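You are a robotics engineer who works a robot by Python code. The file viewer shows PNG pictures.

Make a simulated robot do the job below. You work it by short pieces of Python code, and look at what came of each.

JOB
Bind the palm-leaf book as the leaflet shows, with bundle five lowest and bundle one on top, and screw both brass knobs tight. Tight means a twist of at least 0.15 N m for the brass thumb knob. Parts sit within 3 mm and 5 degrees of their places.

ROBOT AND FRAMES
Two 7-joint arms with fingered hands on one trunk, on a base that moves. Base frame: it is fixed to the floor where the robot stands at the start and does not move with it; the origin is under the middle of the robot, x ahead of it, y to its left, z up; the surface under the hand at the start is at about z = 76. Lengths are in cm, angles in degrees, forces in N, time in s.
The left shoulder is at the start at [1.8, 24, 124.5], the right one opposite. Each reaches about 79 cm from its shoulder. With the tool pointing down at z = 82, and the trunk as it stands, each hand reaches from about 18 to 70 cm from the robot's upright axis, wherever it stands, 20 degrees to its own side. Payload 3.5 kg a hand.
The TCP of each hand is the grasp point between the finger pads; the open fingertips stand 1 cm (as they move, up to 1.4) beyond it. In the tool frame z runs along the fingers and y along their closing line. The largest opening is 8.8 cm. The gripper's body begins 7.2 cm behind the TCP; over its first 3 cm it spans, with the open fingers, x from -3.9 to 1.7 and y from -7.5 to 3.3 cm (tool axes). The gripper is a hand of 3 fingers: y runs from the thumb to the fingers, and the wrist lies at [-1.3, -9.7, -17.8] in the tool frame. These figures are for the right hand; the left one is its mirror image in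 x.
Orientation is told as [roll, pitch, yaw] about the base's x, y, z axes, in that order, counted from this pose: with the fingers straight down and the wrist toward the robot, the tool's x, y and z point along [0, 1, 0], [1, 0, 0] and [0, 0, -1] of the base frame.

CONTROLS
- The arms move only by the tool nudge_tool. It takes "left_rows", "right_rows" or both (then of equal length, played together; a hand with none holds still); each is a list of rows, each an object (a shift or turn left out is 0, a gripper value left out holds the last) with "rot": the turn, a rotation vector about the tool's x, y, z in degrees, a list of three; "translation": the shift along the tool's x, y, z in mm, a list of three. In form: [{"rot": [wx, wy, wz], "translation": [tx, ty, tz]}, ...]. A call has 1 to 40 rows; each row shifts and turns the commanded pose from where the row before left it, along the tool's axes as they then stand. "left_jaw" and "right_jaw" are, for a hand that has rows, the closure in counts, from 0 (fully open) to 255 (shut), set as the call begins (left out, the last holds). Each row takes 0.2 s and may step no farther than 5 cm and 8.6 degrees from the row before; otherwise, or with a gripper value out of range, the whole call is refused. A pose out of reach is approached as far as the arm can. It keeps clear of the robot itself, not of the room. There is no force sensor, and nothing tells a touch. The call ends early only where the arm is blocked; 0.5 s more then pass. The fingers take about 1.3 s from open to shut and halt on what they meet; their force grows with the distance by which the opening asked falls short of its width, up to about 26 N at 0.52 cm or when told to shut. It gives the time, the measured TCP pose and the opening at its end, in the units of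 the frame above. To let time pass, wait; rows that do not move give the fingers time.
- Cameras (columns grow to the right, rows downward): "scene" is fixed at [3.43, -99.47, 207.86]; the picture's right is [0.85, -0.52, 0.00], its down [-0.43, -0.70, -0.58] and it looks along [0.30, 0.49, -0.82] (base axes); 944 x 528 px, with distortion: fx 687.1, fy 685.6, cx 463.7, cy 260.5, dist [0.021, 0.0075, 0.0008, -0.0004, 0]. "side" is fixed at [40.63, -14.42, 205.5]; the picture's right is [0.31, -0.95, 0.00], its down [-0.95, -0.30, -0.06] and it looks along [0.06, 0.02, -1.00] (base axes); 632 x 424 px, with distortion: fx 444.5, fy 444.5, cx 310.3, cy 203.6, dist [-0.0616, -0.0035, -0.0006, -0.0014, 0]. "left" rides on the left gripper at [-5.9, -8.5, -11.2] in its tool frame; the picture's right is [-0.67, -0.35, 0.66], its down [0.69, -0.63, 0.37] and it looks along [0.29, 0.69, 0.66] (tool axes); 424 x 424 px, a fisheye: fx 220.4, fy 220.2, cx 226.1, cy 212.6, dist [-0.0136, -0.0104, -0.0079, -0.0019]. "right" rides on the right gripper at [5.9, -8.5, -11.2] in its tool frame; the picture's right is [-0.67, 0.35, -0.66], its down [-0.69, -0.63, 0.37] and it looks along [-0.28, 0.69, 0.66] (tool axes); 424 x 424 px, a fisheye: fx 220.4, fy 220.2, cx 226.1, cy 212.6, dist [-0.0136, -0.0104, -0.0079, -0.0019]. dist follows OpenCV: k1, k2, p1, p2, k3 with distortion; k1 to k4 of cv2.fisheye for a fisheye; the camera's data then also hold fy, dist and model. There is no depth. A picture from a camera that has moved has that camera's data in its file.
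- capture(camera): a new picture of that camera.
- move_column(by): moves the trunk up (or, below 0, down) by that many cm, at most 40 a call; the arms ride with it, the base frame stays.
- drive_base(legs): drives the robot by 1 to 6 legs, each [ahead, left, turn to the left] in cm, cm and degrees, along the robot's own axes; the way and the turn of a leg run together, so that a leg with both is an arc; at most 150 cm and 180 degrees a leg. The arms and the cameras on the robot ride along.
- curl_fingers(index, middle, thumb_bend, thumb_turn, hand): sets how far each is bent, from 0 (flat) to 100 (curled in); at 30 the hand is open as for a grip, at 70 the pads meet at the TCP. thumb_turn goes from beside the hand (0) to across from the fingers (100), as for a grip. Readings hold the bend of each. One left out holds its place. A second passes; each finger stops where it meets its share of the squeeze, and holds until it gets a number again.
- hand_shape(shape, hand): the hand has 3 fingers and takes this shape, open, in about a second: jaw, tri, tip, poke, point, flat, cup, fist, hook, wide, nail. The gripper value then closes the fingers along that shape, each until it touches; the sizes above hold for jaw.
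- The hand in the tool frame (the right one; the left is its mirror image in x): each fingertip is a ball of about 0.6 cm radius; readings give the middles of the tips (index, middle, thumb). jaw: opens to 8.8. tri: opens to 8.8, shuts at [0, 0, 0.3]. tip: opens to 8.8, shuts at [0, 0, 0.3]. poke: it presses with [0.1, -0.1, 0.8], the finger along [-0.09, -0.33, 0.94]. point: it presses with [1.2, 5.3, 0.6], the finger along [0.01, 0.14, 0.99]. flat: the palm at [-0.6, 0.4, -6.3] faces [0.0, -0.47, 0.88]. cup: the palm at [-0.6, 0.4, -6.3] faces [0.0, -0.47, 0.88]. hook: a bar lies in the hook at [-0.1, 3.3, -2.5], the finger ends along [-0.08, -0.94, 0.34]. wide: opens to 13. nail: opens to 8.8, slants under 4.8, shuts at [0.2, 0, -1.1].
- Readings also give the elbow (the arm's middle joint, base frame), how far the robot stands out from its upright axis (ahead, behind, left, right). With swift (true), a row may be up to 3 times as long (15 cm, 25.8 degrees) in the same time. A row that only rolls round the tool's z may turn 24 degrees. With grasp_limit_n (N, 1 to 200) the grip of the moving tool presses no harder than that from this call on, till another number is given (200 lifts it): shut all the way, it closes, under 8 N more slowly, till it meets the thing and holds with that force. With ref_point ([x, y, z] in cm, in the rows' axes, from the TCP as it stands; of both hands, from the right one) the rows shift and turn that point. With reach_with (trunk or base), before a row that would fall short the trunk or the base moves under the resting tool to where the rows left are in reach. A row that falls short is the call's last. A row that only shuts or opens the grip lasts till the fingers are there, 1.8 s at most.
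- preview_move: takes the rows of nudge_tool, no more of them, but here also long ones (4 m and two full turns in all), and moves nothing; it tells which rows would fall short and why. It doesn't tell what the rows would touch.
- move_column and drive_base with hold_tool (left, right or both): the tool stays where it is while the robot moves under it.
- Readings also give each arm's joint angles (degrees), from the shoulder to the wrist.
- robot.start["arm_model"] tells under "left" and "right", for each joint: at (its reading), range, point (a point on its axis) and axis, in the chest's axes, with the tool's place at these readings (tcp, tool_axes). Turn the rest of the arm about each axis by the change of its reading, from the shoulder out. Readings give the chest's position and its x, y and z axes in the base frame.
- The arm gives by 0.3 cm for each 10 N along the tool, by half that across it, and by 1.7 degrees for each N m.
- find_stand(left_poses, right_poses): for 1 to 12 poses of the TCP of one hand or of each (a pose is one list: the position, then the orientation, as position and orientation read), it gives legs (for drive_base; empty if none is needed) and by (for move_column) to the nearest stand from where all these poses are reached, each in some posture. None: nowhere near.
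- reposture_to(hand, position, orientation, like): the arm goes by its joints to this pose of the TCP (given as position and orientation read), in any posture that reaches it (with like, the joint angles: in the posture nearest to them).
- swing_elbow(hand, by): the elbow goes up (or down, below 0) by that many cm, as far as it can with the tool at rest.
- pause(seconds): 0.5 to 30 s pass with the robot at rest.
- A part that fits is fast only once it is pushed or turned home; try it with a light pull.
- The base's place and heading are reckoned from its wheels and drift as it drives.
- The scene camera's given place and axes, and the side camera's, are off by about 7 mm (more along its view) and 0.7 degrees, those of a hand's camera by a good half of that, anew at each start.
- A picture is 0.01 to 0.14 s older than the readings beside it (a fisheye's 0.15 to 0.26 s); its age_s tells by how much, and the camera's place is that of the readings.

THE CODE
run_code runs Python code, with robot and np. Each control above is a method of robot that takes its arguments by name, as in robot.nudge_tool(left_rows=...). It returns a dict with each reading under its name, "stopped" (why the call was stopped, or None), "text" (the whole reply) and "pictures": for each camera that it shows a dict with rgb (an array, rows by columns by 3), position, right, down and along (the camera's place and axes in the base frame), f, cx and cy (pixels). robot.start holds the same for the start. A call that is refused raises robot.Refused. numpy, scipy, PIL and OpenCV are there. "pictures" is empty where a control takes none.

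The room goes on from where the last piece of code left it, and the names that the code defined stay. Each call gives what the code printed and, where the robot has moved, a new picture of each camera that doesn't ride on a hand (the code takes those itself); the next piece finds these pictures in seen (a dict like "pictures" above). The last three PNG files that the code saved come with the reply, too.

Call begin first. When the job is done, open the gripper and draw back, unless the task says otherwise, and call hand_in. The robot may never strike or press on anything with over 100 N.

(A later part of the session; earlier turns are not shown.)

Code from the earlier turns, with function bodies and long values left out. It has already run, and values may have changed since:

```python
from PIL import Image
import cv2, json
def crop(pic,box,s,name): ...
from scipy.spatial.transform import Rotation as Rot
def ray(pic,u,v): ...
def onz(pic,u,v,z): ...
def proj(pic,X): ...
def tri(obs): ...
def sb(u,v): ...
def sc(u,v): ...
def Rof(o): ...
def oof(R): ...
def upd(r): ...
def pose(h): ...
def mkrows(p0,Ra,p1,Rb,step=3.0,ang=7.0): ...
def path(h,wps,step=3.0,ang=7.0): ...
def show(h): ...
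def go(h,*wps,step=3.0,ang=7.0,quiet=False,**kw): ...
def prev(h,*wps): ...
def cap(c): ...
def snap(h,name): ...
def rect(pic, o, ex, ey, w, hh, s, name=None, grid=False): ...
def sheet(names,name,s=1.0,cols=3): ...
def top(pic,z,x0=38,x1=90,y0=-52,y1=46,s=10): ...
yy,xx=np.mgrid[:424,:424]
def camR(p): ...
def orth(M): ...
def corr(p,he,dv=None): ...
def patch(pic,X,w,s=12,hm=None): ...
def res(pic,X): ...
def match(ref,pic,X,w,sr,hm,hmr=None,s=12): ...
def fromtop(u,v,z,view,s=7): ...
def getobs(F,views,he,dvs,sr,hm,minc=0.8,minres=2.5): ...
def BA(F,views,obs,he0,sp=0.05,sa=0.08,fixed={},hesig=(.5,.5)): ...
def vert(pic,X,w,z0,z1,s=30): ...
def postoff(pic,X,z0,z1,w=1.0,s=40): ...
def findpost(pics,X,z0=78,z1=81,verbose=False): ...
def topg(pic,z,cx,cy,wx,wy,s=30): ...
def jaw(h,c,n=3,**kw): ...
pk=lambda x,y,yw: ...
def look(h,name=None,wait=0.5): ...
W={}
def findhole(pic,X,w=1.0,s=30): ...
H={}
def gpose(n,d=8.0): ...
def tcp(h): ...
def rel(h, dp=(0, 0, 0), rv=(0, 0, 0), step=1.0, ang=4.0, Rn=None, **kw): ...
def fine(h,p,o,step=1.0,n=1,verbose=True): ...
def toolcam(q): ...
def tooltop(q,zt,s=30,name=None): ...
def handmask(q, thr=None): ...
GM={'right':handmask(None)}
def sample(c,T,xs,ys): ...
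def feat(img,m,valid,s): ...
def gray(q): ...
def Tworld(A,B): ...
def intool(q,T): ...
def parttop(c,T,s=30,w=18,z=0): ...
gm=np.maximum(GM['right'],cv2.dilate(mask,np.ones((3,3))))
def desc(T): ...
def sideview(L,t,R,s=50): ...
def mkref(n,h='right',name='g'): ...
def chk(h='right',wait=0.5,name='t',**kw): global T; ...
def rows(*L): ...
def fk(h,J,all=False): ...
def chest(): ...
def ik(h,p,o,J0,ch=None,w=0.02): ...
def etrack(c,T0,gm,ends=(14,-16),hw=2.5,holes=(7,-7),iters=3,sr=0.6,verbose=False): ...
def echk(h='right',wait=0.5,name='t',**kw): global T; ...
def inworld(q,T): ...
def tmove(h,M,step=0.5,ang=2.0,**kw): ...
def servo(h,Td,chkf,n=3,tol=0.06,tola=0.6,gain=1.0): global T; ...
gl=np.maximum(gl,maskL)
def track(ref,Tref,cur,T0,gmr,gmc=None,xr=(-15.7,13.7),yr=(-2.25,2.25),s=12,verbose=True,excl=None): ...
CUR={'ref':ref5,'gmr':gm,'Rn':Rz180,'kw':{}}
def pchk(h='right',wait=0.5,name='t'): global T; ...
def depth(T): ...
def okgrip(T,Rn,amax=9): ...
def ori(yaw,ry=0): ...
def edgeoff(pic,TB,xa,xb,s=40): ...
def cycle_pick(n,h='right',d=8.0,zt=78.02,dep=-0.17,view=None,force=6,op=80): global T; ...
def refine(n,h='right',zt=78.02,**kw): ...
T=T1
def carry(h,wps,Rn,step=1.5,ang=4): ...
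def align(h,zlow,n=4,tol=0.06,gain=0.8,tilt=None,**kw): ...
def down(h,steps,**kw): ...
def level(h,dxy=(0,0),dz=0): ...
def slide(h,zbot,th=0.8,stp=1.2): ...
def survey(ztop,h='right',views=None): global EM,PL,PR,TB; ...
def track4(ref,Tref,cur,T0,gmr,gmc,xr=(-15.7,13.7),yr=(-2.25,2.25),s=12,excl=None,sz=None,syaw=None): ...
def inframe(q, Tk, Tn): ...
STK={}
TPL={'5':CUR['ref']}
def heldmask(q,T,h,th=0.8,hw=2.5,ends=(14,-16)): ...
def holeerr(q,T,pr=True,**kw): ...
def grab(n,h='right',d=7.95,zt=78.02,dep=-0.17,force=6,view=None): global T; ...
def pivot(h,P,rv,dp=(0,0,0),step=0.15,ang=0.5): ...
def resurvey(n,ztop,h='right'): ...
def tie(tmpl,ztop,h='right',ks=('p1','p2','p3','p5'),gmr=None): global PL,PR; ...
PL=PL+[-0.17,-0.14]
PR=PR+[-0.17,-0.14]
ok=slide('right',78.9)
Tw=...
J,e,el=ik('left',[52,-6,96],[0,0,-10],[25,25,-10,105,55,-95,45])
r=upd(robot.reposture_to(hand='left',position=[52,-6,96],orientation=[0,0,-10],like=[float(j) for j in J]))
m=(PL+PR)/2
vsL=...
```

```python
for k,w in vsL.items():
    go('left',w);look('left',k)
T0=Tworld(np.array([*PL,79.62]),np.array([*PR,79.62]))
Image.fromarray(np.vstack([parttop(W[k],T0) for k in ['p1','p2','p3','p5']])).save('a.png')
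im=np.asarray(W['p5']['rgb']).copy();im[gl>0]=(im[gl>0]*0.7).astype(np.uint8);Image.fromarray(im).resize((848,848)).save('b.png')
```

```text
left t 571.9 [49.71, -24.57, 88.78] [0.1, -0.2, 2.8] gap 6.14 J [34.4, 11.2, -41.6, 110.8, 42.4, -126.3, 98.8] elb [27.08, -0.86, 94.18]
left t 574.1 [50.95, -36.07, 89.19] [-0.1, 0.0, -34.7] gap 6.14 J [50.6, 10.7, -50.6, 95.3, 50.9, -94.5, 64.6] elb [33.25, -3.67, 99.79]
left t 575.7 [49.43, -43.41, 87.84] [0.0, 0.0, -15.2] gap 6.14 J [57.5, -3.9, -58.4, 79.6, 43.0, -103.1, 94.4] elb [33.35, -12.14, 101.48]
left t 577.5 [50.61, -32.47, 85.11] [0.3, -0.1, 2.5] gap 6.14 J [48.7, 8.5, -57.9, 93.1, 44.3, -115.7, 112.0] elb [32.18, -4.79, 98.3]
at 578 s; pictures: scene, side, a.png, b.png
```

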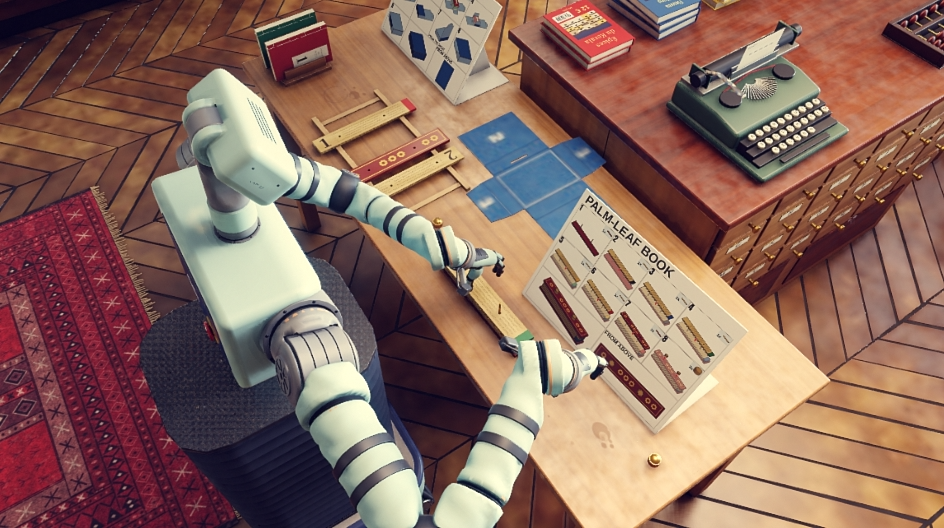

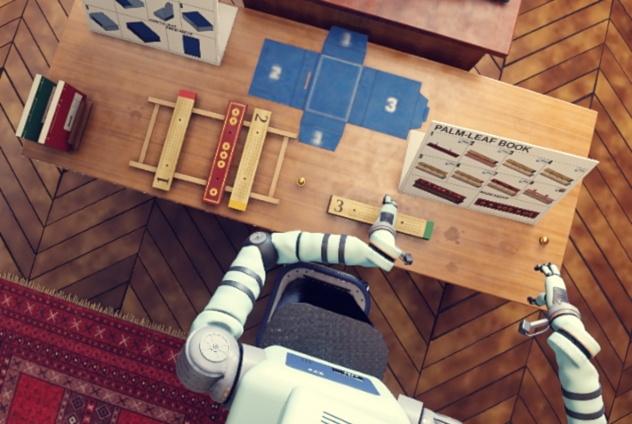

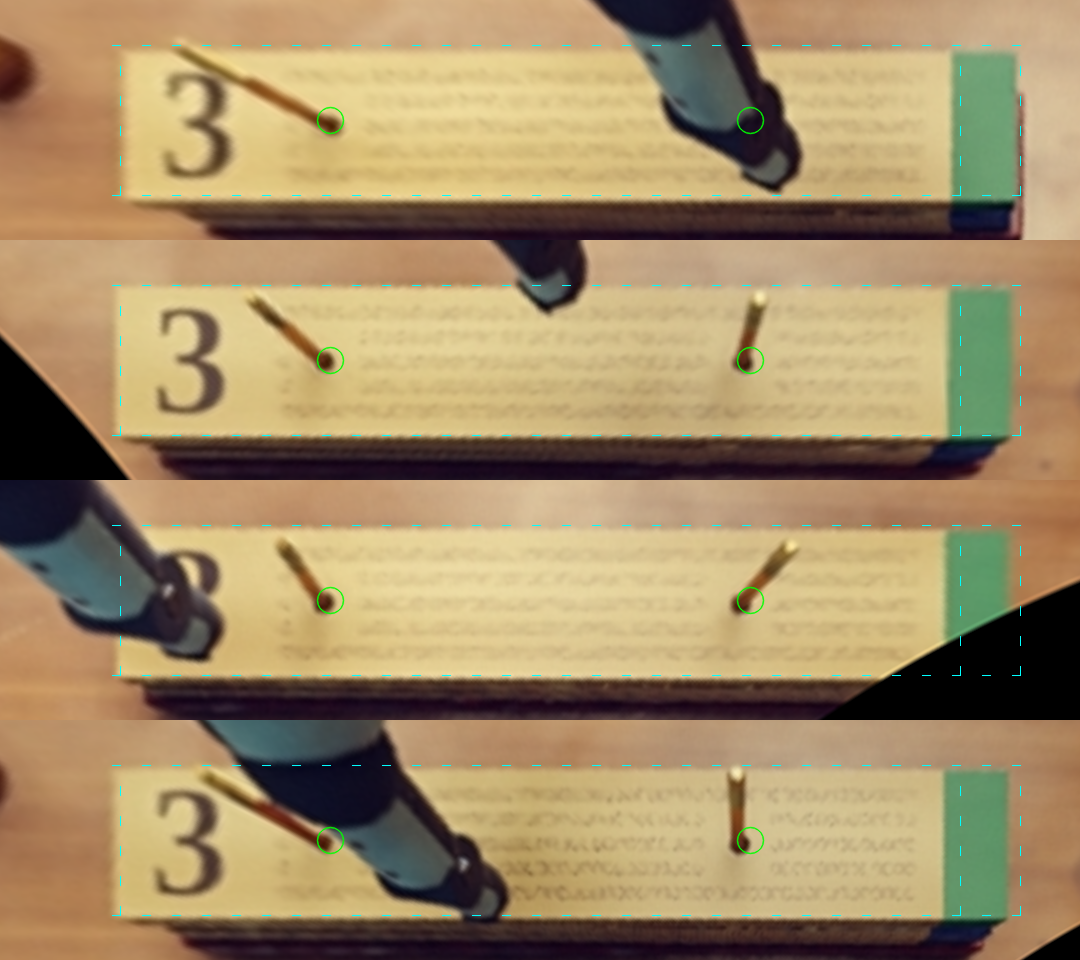

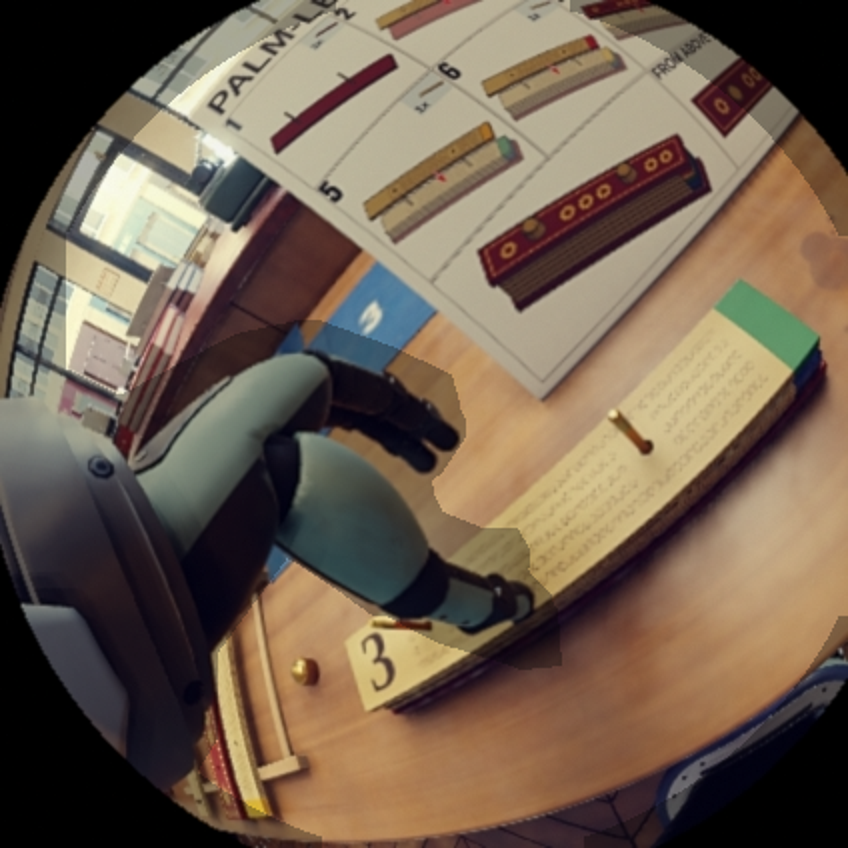

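```python
poly=np.array([(537,600),(530,570),(520,553),(480,555),(445,552),(422,535),(408,495),(435,480),(466,450),(464,428),(402,368),(325,347),(295,346),(228,371),(168,421),(130,455),(42,393),(0,390),(0,848),(150,825),(200,762),(215,700),(220,655),(250,602),(277,552),(298,565),(373,610),(398,622),(465,640),(492,637),(535,624)])/2
gl=np.zeros((424,424),np.uint8);cv2.fillPoly(gl,[np.round(poly).astype(np.int32)],255);gl=cv2.dilate(gl,np.ones((5,5)));gl[np.hypot(xx-226,yy-212.6)>226]=255;gl[:2]=gl[-2:]=255;gl[:,:2]=gl[:,-2:]=255;GM['left']=gl
import inspect
def tie(tmpl,ztop,h='right',ks=('p1','p2','p3','p5'),gmr=None,kL=None,kR=None):
    global PL,PR
    gmr=gm if gmr is None else gmr
    T0=Tworld(np.array([*PL,ztop]),np.array([*PR,ztop]));Cs={};Ts=[]
    for k in ks:
        Tk,x,e=track4(*tmpl,W[k],T0,gmr,GM[h]);Tk,x2,e=track4(*tmpl,W[k],Tk,gmr,GM[h]);print(k,x+x2,'%.2f'%e);Ts.append((Tk,x+x2))
    xm=np.mean([t[1] for t in Ts],0);xm[2]=0
    T0=(T0[0]+xm[:3],Rot.from_rotvec([0,0,np.radians(xm[3])]).as_matrix()@T0[1])
    for k,t in zip(ks,Ts):Cs[k]=inframe(W[k],t[0],T0)
    z0=ztop+0.6;z1=max(81.6,z0+0.6)
    kL=kL or ks;kR=kR or ks[:-1]
    x=np.zeros(3)
    for it in range(3):
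        a=np.array([7+x[0],x[1],0]);b=np.array([-7+x[0],x[2],0]);A=[];B=[]
        for P_,kk,j in ((a,kL,1),(b,kR,2)):
            for k in kk:
                ex,o,w=postoff(Cs[k],T0[0]+T0[1]@P_,z0,z1);row=np.zeros(3);row[0]=ex@T0[1][:2,0];row[j]=ex@T0[1][:2,1];A.append(row);B.append(o)
        A=np.array(A);B=np.array(B);dx=np.linalg.lstsq(np.vstack([A,np.eye(3)*0.15]),np.concatenate([B,-x*0.15]),rcond=None)[0];x=x+dx
    a=np.array([7+x[0],x[1],0]);b=np.array([-7+x[0],x[2],0]);print('posts in top part',a,b,'res',B-A@dx)
    PL=(T0[0]+T0[1]@a)[:2];PR=(T0[0]+T0[1]@b)[:2];print(PL,PR)
    STK.update(tmpl=(Cs[ks[-1]],T0),T0=T0,a=a,b=b,z=ztop,h=h)
    Image.fromarray(np.vstack([parttop(Cs[k],T0) for k in Cs])).save('a.png')
    return Cs
PL=PL+[-0.1,0.2];PR=PR+[-0.1,0.2]
Cs=tie(TPL['3'],79.62,'left',kL=('p1','p2','p3'),kR=('p2','p3','p5'))
go('left',([51,-25,88],[0,0,0]),([54,0,88],[0,0,-25]),([55,12,87],[0,0,-45]))
q=look('left','v2');Image.fromarray(topg(q,78.0,55,10,17,12,25)).save('b.png')
```

```text
p1 [-0.03 -0.06 -0.16 -0.06] 0.62
p2 [ 0.04  0.03 -0.06 -0.14] 0.53
p3 [ 0.    0.06 -0.11 -0.23] 0.79
p5 [-0.01  0.14 -0.09 -0.1 ] 0.40
posts in top part [7.07 0.03 0.  ] [-6.93  0.01  0.  ] res [-0.   -0.01  0.02 -0.    0.   -0.01]
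[ 50.13 -24.29] [ 50.72 -38.27]
left t 582.1 [54.79, 11.99, 86.87] [-0.2, 0.0, -44.9] gap 6.14 J [29.0, 72.3, -34.7, 86.0, 114.3, -55.4, -26.5] elb [21.09, 24.04, 111.5]
at 583 s; pictures: scene, side, a.png, b.png
```

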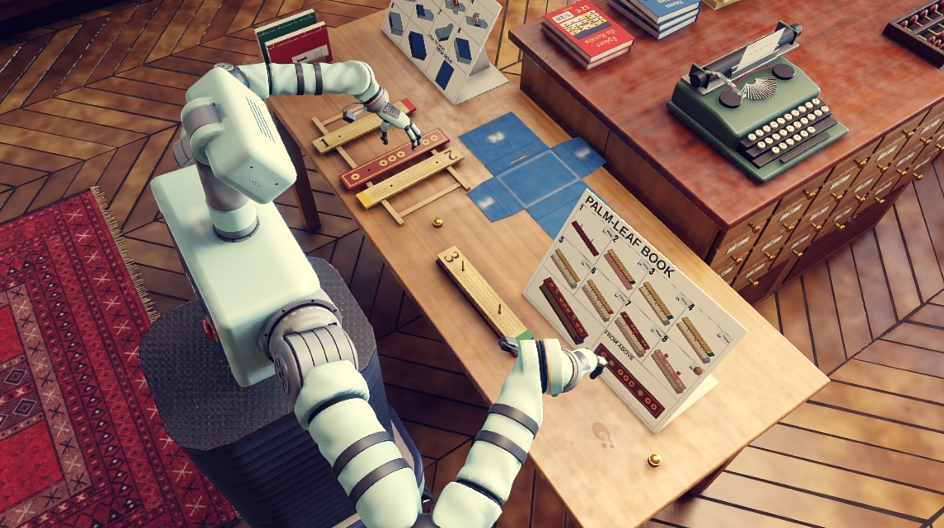

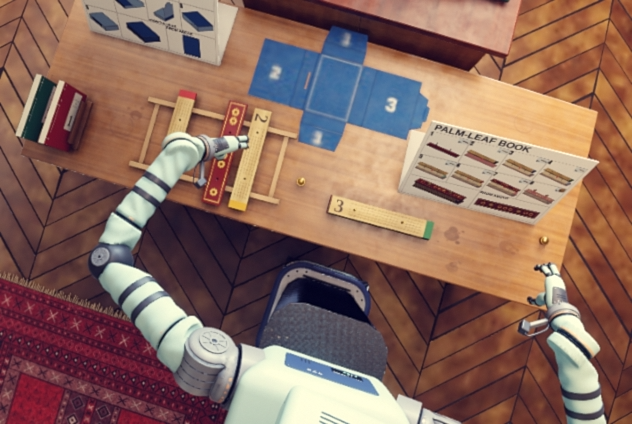

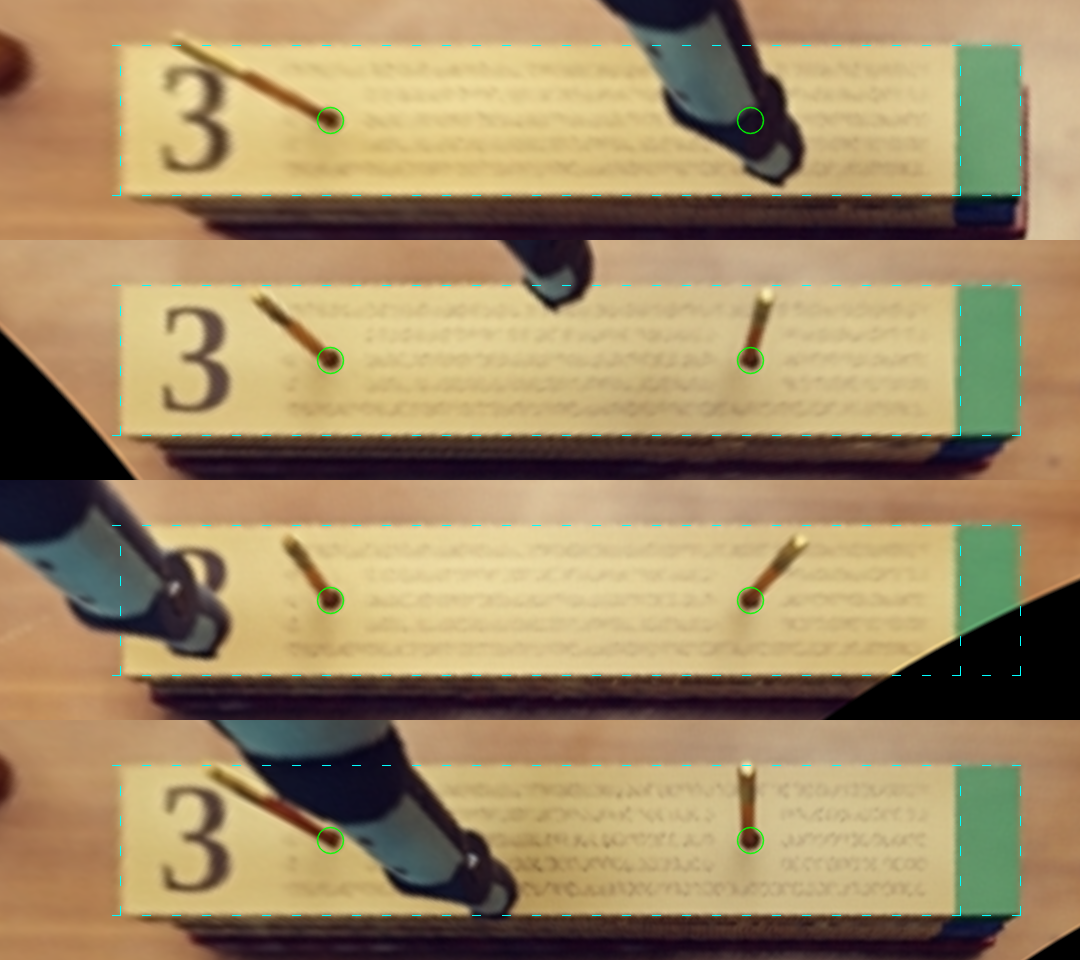

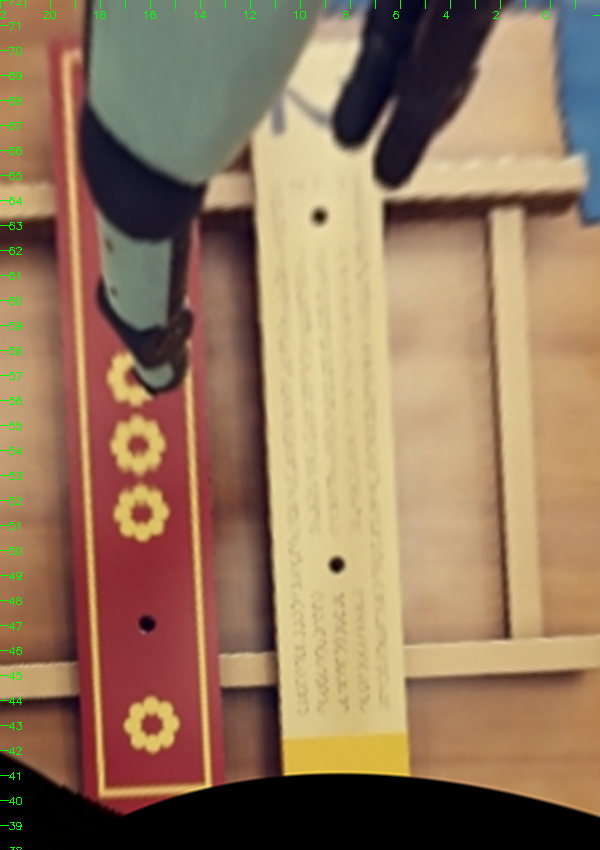

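```python
H['2']=(np.array([63.4,9.25,77.93]),np.array([49.45,8.55,77.93]))
c,yw=cycle_pick('2','left',d=8.05,zt=77.93,view=([52,15,90],[0,0,-15]))
print(c,yw)
look('left','r2');ref,T1=refine('2','left',77.93);desc(T1)
Te=etrack(ref,T1,gl,verbose=True);desc(Te)
A,B=H['2']
Image.fromarray(np.vstack([parttop(W['v2'],Tworld(A,B)),parttop(ref,T1)])).save('a.png')
```

```text
left t 584.0 [52.01, 14.91, 89.86] [-0.1, -0.1, -14.9] gap 6.14 J [23.6, 87.9, -38.6, 103.8, 84.2, -38.7, 24.5] elb [16.97, 26.59, 118.1]
holes [63.28  9.15 77.93] [49.26  8.46 77.93] 14.035942277851488 moved [-0.12 -0.1   0.  ]
left t 587.8 [55.4, 8.68, 79.71] [-0.6, 0.2, -87.4] gap 6.14 J [41.9, 52.1, -38.9, 54.3, 131.3, -89.7, -68.1] elb [28.6, 17.16, 105.88]
fine [55.13  8.65 79.29] [  0.29  -0.01 -87.03] err [-0.09 -0.1   0.06] read [55.33, 8.73, 79.29] [0.3, -0.1, -87.0]
[55.22  8.75 77.93] -87.16727428302733
track d [ 0.07  0.07  0.01 -0.42 -0.28  0.15] rms 0.9627046585083008 sig 2.2846067
centre [1.21 0.02 1.35] rot [-0.41 -0.57  0.29] holes [8.21 0.05 1.42] [-5.79 -0.02  1.28]
etrack n 116 med 0.009792750653881785 bias 0.017897900303958506
centre [ 1.22 -0.01  1.33] rot [ 0.54 -0.14 -0.04] holes [ 8.22 -0.02  1.35] [-5.78 -0.01  1.31]
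at 589 s; pictures: scene, side, a.png
```

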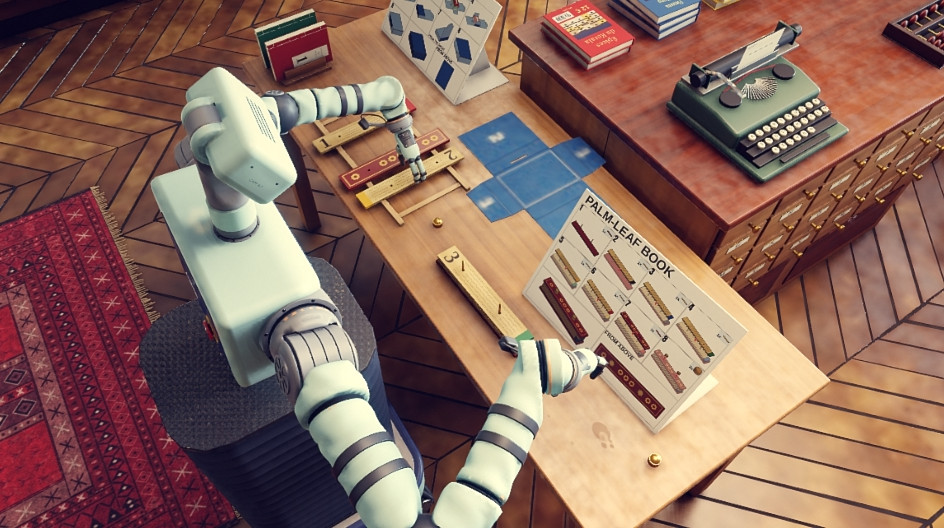

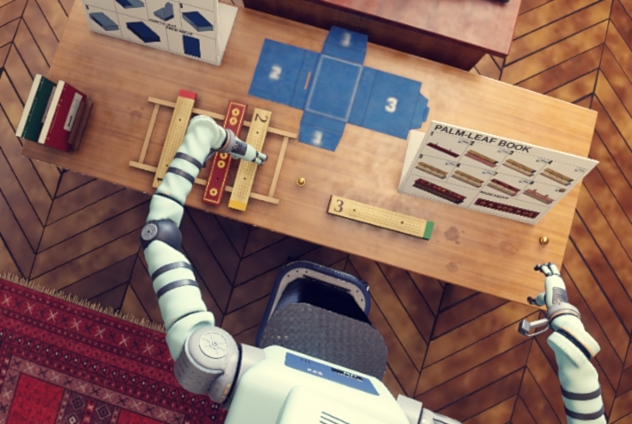

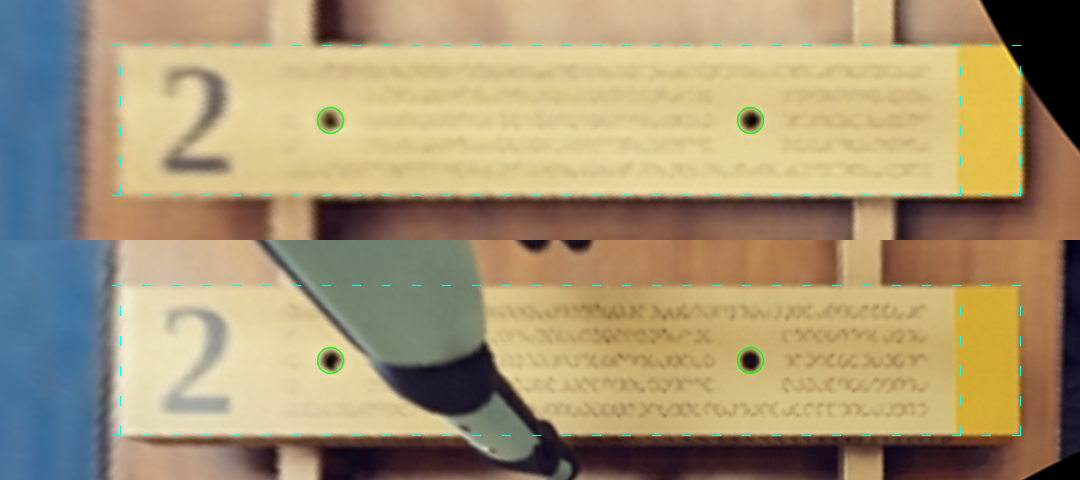

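```python
T1=(Te[0],Rot.from_rotvec(np.radians([0.1,-0.2,0.05])).as_matrix());TPL['2']=(ref,T1);CUR.update(ref=(ref,T1),gmr=gl,Rn=np.eye(3));T=T1
servo('left',(np.array([1.05,-0.05,-0.17]),np.eye(3)),pchk,n=3,gain=0.7,tol=0.1)
assert abs(T[0][2]+0.17)<0.1
jaw('left',255,n=7,grasp_limit_n=6);pchk('left')
rel('left',[0,0,1.5],step=0.4);q=pchk('left')
CUR['ref']=(toolcam(q),T)
m=(PL+PR)/2
ok=carry('left',[([55,8.5,82],[0,0,-85]),([54,2,83],[0,0,-45]),([52,-6,85.5],[0,0,-5]),([51,-20,86],[0,0,2]),([m[0]+0.15,m[1]-1.05,85.4],[0,0,2.4])],np.eye(3))
if ok: holeerr(W['t'],T)
crop(W['t'],(0,0,424,424),2.3,'a.png');Image.fromarray(parttop(toolcam(W['t']),T)).save('b.png')
```

```text
t 590.5 [55.35  8.62 77.8 ] gap 6.14 c [ 1.08  0.   -0.12] rot [ 0.23 -0.26  0.06] rms 0.3
jaw 255 gap 4.51 [[-0.52, 2.85, 0.29], [0.88, 2.8, 0.33], [-0.01, -3.16, 0.23]] [50.0, 50.0, 49.0, 100.0]
t 593.3 [55.35  8.63 77.79] gap 4.51 c [ 1.05 -0.25 -0.15] rot [ 0.   -0.28 -0.38] rms 0.4
t 594.9 [55.31  8.73 79.1 ] gap 4.48 c [ 1.08 -0.25 -0.16] rot [0.19 0.65 0.42] rms 0.3
t 596.4 [54.88  8.39 82.2 ] gap 4.53 c [ 1.07 -0.25 -0.16] rot [0.23 0.91 0.29] rms 0.3
t 599.5 [54.08  2.02 82.97] gap 4.53 c [ 1.05 -0.23 -0.12] rot [-0.05  1.41 -0.1 ] rms 1.4
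t 602.5 [52.23 -5.97 85.4 ] gap 4.48 c [ 1.03 -0.22 -0.1 ] rot [-0.42  1.65 -0.14] rms 1.8
t 606.2 [ 51.24 -19.61  85.94] gap 4.46 c [ 1.1  -0.23 -0.06] rot [-0.33  0.4   0.17] rms 1.8
t 608.9 [ 50.54 -32.36  85.21] gap 4.45 c [ 1.07 -0.22 -0.07] rot [ 0.15  0.48 -0.36] rms 1.8
left t 608.9 [50.34, -32.32, 85.26] [0.0, 0.2, 2.4] gap 4.45 J [46.3, 7.4, -55.3, 93.8, 42.1, -116.4, 109.3] elb [30.87, -4.6, 97.53]
   eL [-0.25  0.17] eR [-0.12  0.17] z 84.69 84.57 stack d [ 0.04 -0.18 -0.14] dyaw -0.14 e 0.54
at 609 s; pictures: scene, side, a.png, b.png
```

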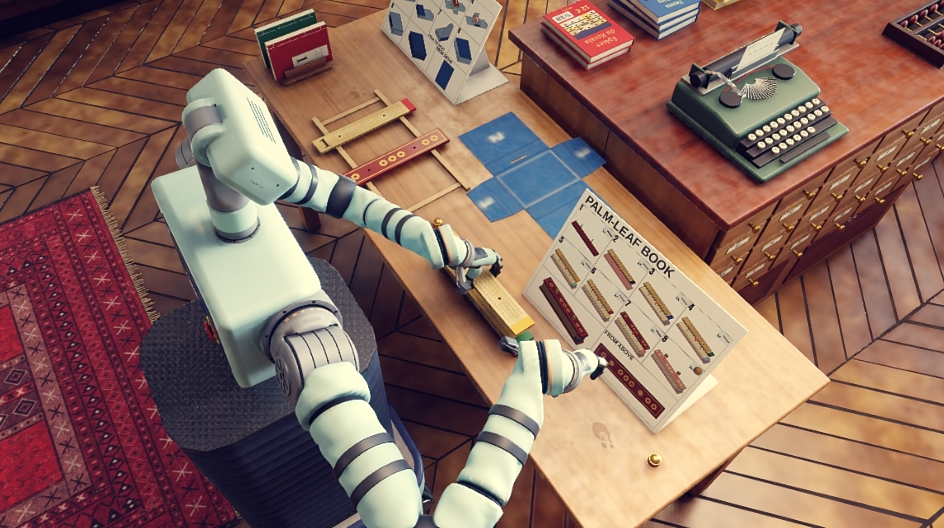

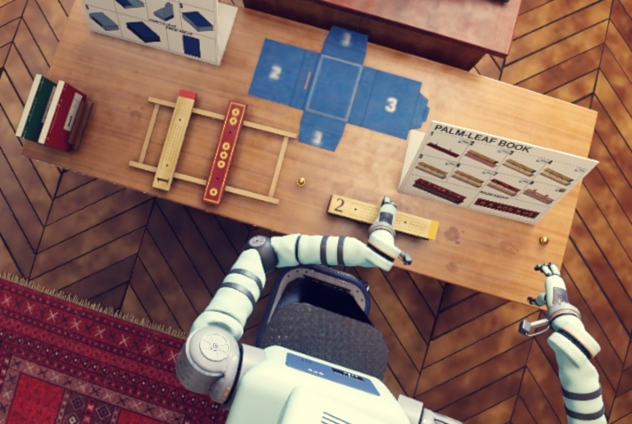

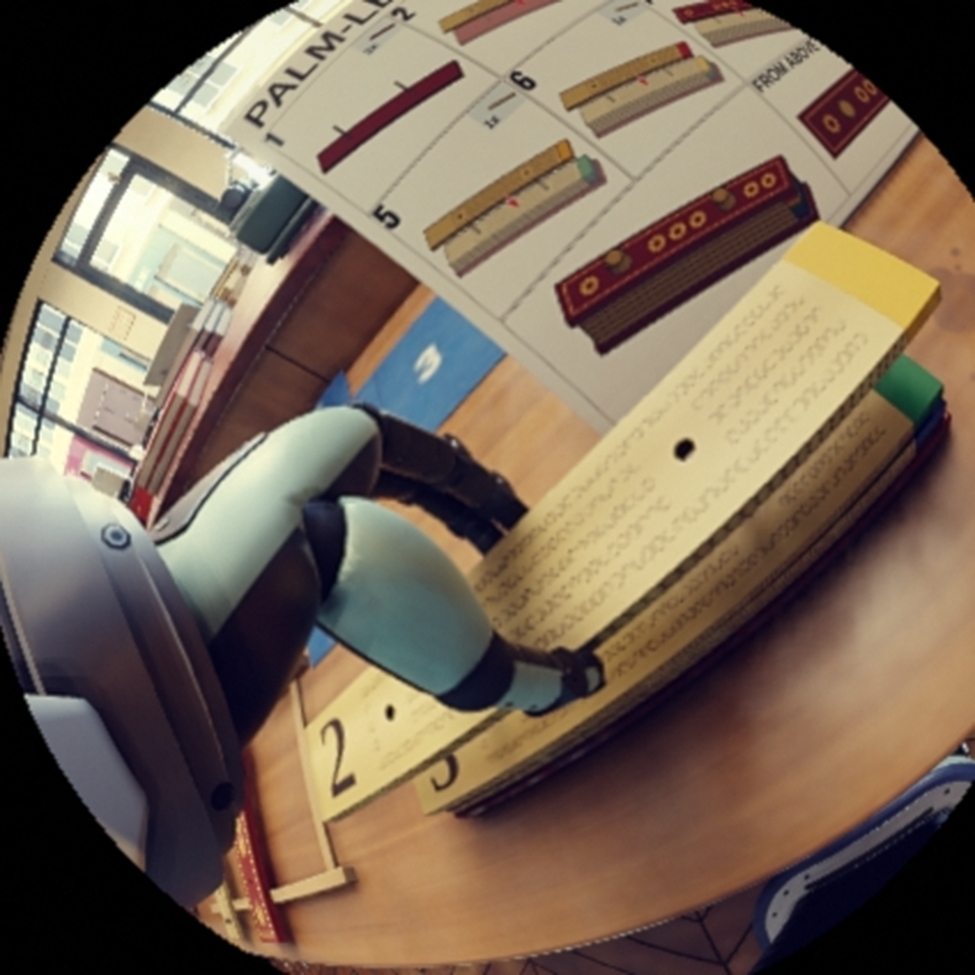

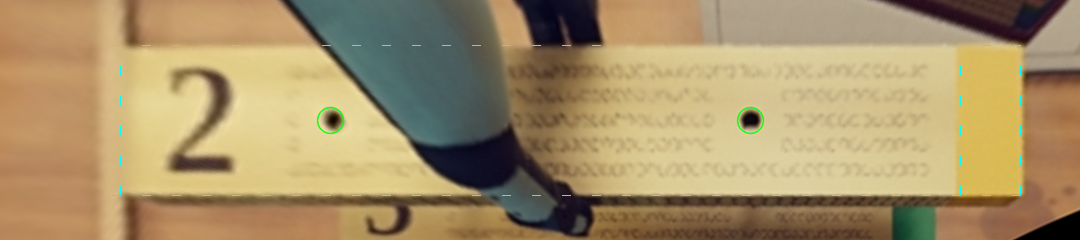

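```python
q=W['t'];A,B=H['2'];o=W['v2']['position'];k=14/np.linalg.norm(A-B);Tv2=Tworld(o+(A-o)*k,o+(B-o)*k)
Ta=track(W['v2'],Tv2,toolcam(q),T,gl,gl);desc(Ta)
Te=etrack(toolcam(q),Ta,gl,verbose=True);desc(Te);desc(T)
Image.fromarray(np.vstack([parttop(toolcam(q),x) for x in (Ta,Te)])).save('b.png')
```

```text
track d [-0.02  0.06  0.07 -0.12  0.   -0.03] rms 1.1679446697235107 sig 2.283263
centre [ 1.05 -0.15 -0.01] rot [ 0.03  0.48 -0.39] holes [ 8.05 -0.2  -0.06] [-5.95 -0.11  0.05]
etrack n 107 med 0.0029131158462975264 bias 0.002266624143548197
centre [ 1.07 -0.21 -0.05] rot [ 0.35  0.05 -0.1 ] holes [ 8.07 -0.22 -0.05] [-5.93 -0.2  -0.04]
centre [ 1.07 -0.22 -0.07] rot [ 0.15  0.48 -0.36] holes [ 8.07 -0.26 -0.13] [-5.93 -0.18 -0.01]
at 609 s; pictures: b.png
```

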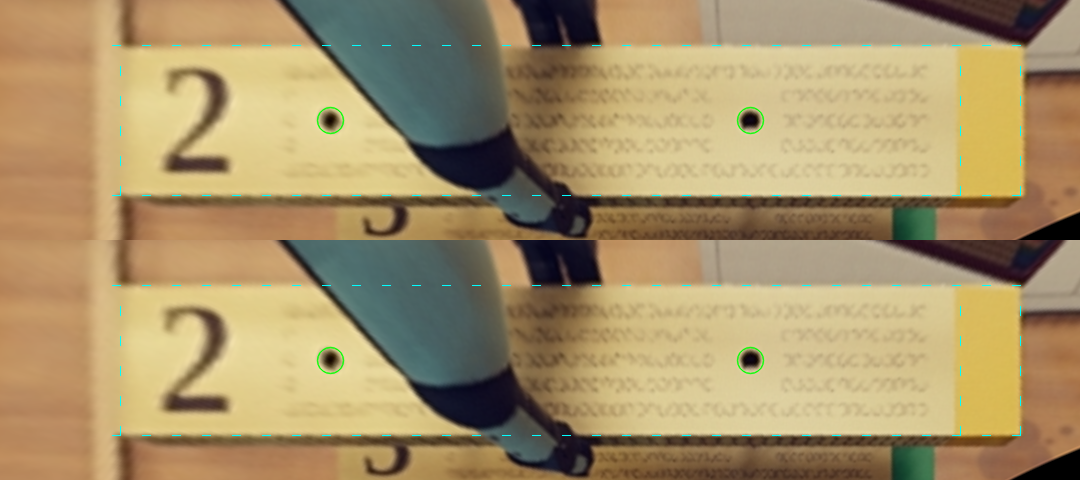

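```python
T=Te;CUR['ref']=(toolcam(q),Te);TPL['2']=(toolcam(q),Te)
ok=align('left',83.95,tilt=-0.5,tol=0.075,n=5);print(ok)
if ok: ok=down('left',[0.4,0.4,0.4,0.4,0.4])
crop(W['t'],(84,84,424,424),3,'a.png')
```

```text
eL [-0.21  0.16] eR [-0.15  0.16] z 84.61 84.59 stack d [ 0.04 -0.18 -0.14] dyaw -0.13 e 0.54
t 610.3 [ 50.84 -32.39  84.68] gap 4.45 c [ 1.06 -0.21 -0.04] rot [ 0.38 -0.07 -0.11] rms 0.2
   eL [ 0.04 -0.08] eR [ 0.02 -0.08] z 84.16 84.04 stack d [ 0.14  0.04 -0.17] dyaw -0.33 e 0.74
t 611.3 [ 50.65 -32.35  84.57] gap 4.45 c [ 1.06 -0.21 -0.04] rot [ 0.37  0.07 -0.12] rms 0.2
   eL [0.03 0.03] eR [0.02 0.03] z 84.08 83.94 stack d [-0.04 -0.03 -0.19] dyaw -0.28 e 0.79
True
t 612.5 [ 50.83 -32.39  84.18] gap 4.45 c [ 1.06 -0.21 -0.04] rot [ 0.36  0.07 -0.12] rms 0.2
   eL [ 0.1 -0. ] eR [ 0.11 -0.  ] z 83.68 83.54 stack d [ 0.05 -0.05 -0.18] dyaw -0.31 e 0.97
t 613.9 [ 50.81 -32.46  83.83] gap 4.45 c [ 1.06 -0.21 -0.04] rot [ 0.38  0.08 -0.16] rms 0.2
   eL [ 0.07 -0.14] eR [ 0.11 -0.14] z 83.42 83.28 stack d [ 0.05  0.02 -0.27] dyaw -0.50 e 1.17
t 615.0 [ 50.57 -32.38  83.3 ] gap 4.42 c [ 1.04 -0.22 -0.06] rot [ 0.47  1.53 -0.19] rms 0.9
   eL [-0.07 -0.12] eR [-0.5  -0.14] z 83.02 82.54 stack d [ 0.17  0.09 -0.22] dyaw 1.43 e 1.50
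t 616.1 [ 50.67 -32.49  82.93] gap 4.42 c [ 1.04 -0.22 -0.07] rot [ 0.51  1.63 -0.16] rms 0.8
   eL [0.02 0.02] eR [-0.06  0.03] z 83.39 82.89 stack d [ 0.   -0.17 -0.94] dyaw -0.04 e 1.48
t 617.2 [ 50.67 -32.42  82.54] gap 4.42 c [ 1.04 -0.23 -0.08] rot [ 0.51  1.57 -0.13] rms 0.9
   eL [-0.6  0.6] eR [-0.74  0.61] z 84.5 84.0 stack d [ 0.65 -0.68 -2.42] dyaw 0.20 e 1.46
at 617 s; pictures: scene, side, a.png
```

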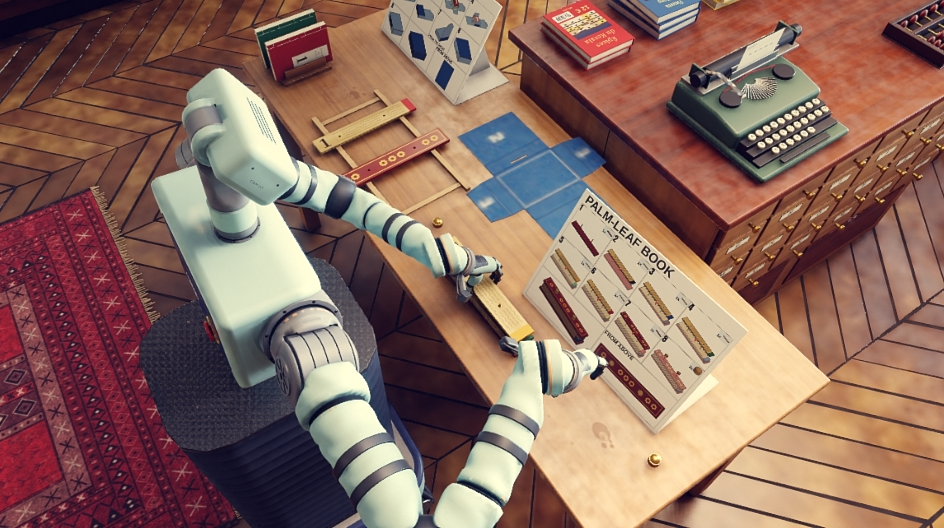

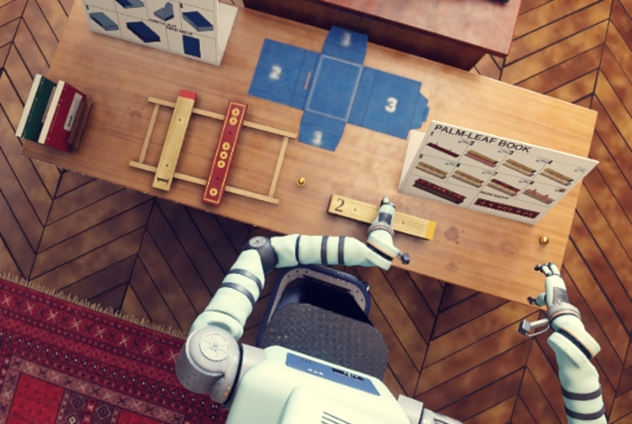

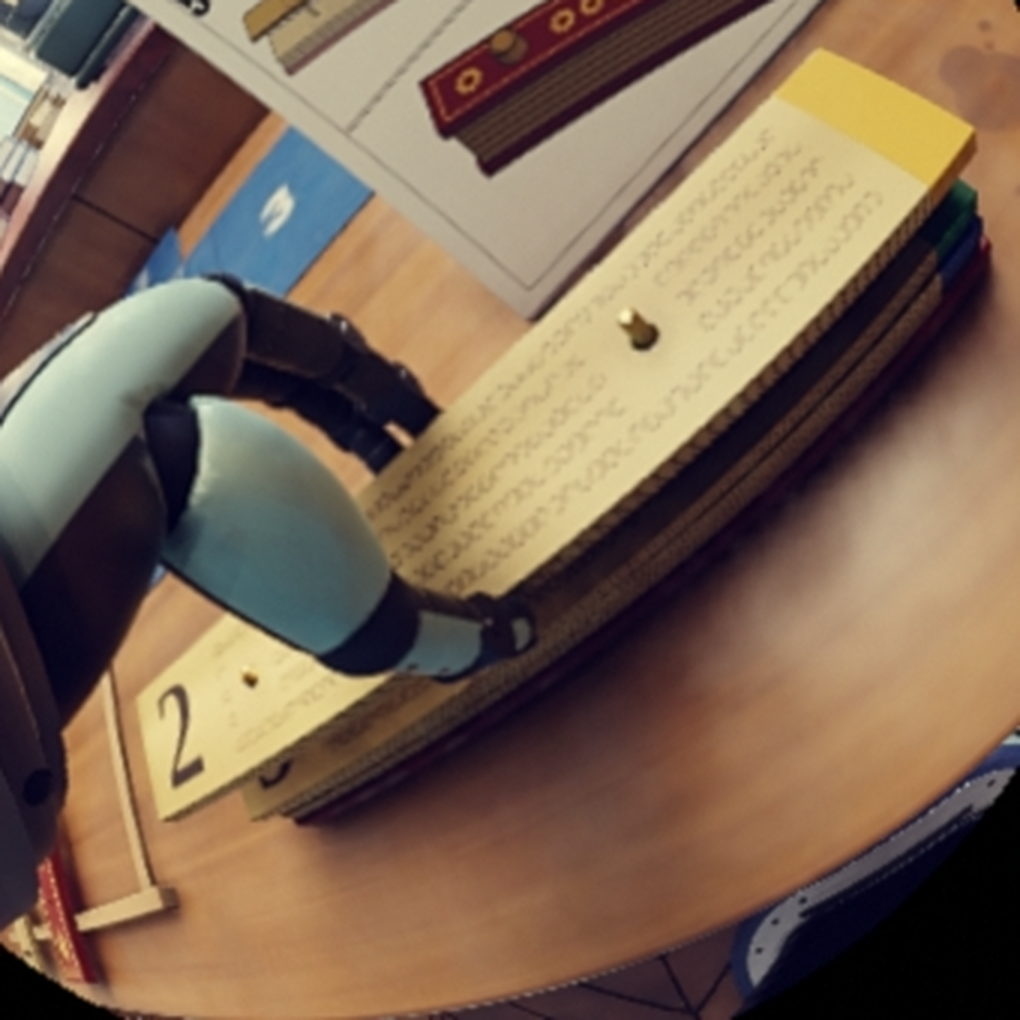

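```python
level('left',(0,0),-0.4)
ok=slide('left',79.62);print(ok)
Tw=inworld(W['t'],T);print(Tw[0],oof(Tw[1]))
if ok:
    jaw('left',70,n=4);q=pchk('left');Tw=inworld(q,T);print(Tw[0],oof(Tw[1]))
crop(W['t'],(84,84,424,424),3,'a.png')
```

```text
t 618.7 [ 50.76 -32.24  82.24] gap 4.46 c [ 1.03 -0.3  -0.12] rot [ 0.07  1.09 -0.39] rms 1.0
t 620.5 [ 50.71 -32.36  80.96] gap 4.47 c [ 1.04 -0.29 -0.11] rot [-0.09  1.13 -0.35] rms 1.9
t 621.9 [ 50.84 -32.49  80.38] gap 4.55 c [ 1.08 -0.29 -0.06] rot [-0.23  1.68  0.06] rms 2.2
True
[ 50.51 -31.42  80.42] [ 0.43 -0.68  1.97]
jaw 70 gap 6.62 [[-0.53, 3.77, 0.4], [0.88, 3.82, 0.35], [-0.02, -3.9, 0.32]] [41.0, 41.0, 39.0, 99.0]
t 624.2 [ 50.85 -32.49  80.39] gap 6.62 c [ 1.09 -0.3   0.1 ] rot [0.28 1.22 0.02] rms 2.3
[ 50.51 -31.42  80.27] [-0.05 -0.18  1.96]
at 624 s; pictures: scene, side, a.png
```

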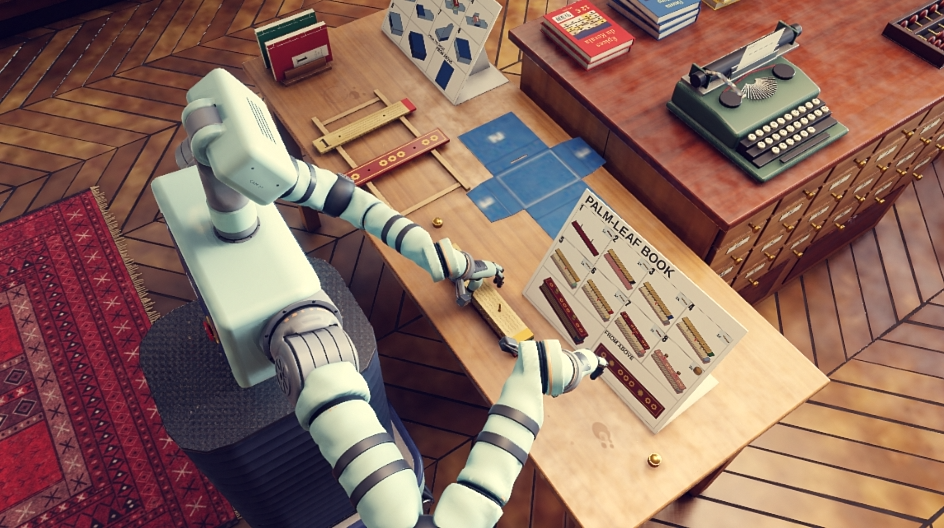

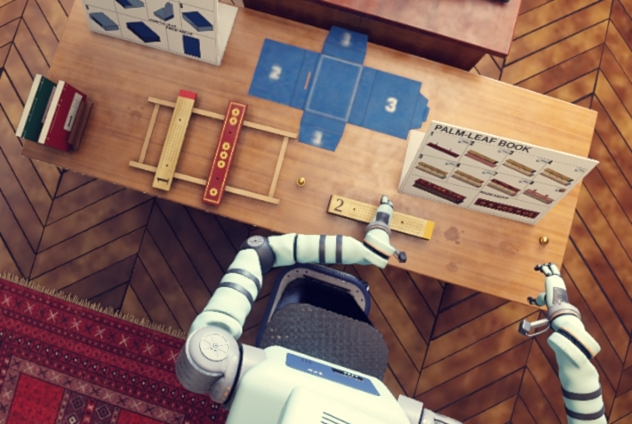

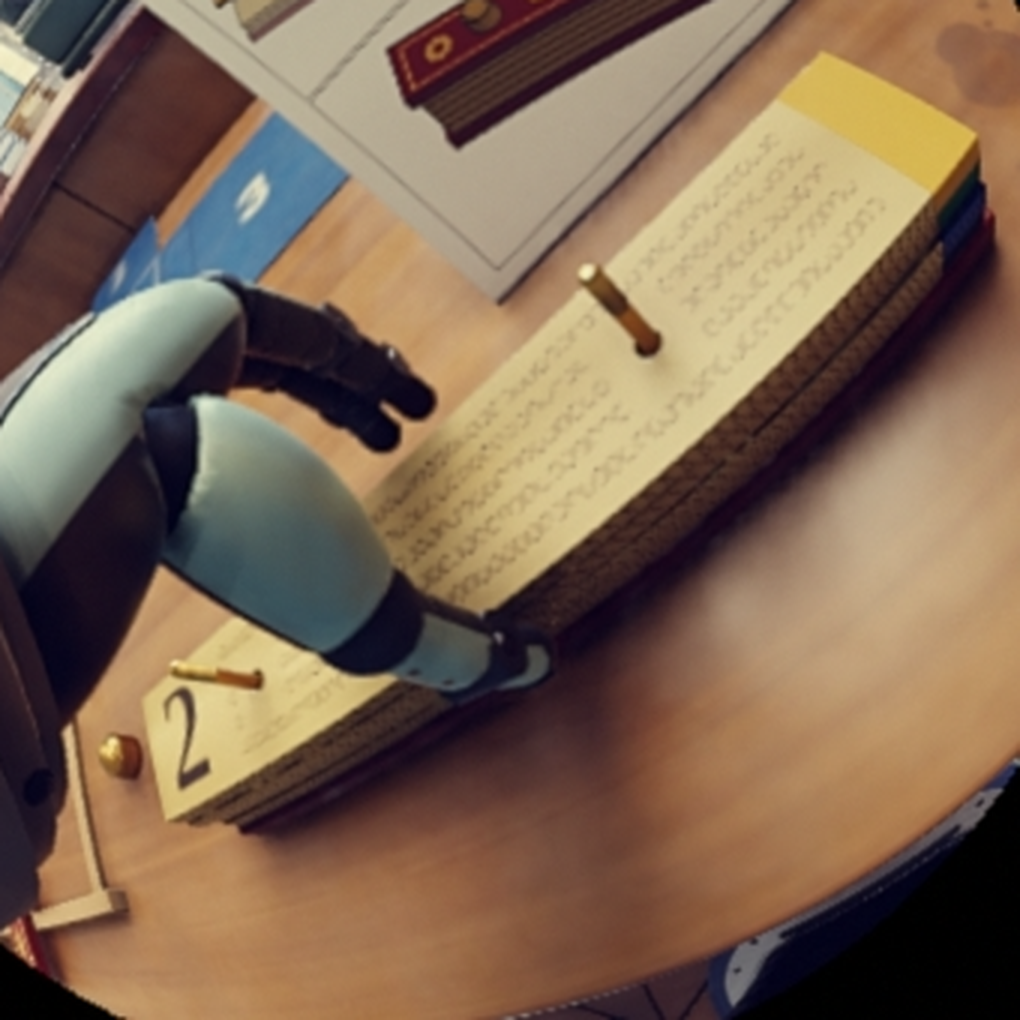

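```python
rel('left',[0,0,8],step=2)
go('left',([48,-10,98],[0,0,0]),([46,10,106],[0,0,0]))
r=upd(robot.drive_base(legs=[[0,46.5,0.5]]));print(r['robot x, y, heading']);show('right');show('left')
J,e,el=ik('right',[50,-26,94],[0,0,5],[10,42,20,112,79,-104,32]);print(J,e,el)
r=upd(robot.reposture_to(hand='right',position=[50,-26,94],orientation=[0,0,5],like=[float(j) for j in J]));show('right')
prev('right',([54,32,84],[0,0,93]),([54,32,77.8],[0,0,93]))
m=(PL+PR)/2
def views_r():
    m=(PL+PR)/2;yw=np.degrees(np.arctan2((PR-PL)[0],-(PR-PL)[1]))
    vs={'p3':([m[0]-0.7,m[1]-7.0,90],[0,0,8]),'p2':([m[0]+.3,m[1]+4.4,89.5],[0,0,40]),'p1':([m[0]+1.3,m[1]+12,89],[0,0,20]),'p5':([m[0]+0.15,m[1]-1.05,85],[0,0,yw])}
    for k,w in vs.items():
        go('right',w,quiet=True);look('right',k)
    show('right')
views_r()
T0=Tworld(np.array([*PL,80.42]),np.array([*PR,80.42]))
Image.fromarray(np.vstack([parttop(W[k],T0) for k in ['p1','p2','p3','p5']])).save('a.png')
```

```text
left t 629.8 [45.83, 10.18, 105.88] [0.0, -0.1, 0.1] gap 6.62 J [17.6, 52.4, 21.3, 130.1, 104.6, -133.8, 74.3] elb [18.77, 20.99, 103.16]
[6.07, 18.23, 0.0]
right t 633.0 [45.22, -22.23, 104.1] [0.4, 0.1, 0.4] gap 5.98 J [-13.7, 88.4, 23.7, 125.5, 93.7, -74.6, 55.6] elb [9.85, -35.86, 119.27]
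left t 633.0 [45.88, 55.83, 105.79] [-0.1, -0.1, 0.7] gap 6.62 J [17.6, 52.4, 21.3, 130.1, 104.5, -133.8, 74.4] elb [18.52, 66.43, 102.9]
[  10.   42.   21.  110.   80. -103.   29.] 0.0 [ 15. -27.  98.]
right t 634.6 [49.95, -25.98, 94.04] [-0.2, 0.2, 4.8] gap 5.98 J [8.4, 45.8, 19.1, 109.7, 80.6, -100.0, 30.1] elb [14.26, -27.55, 99.43]
every row is in reach
right fingertips at the last pose, as now bent (base frame): [[53.2, 35.6, 77.7], [54.6, 35.7, 77.7], [54.1, 28.5, 77.7]]
right t 642.2 [50.38, -32.37, 84.88] [-0.2, -0.2, 2.4] gap 5.98 J [7.4, 38.3, 22.7, 92.2, 71.2, -85.1, 7.3] elb [13.93, -24.93, 96.55]
at 642 s; pictures: scene, side, a.png
```

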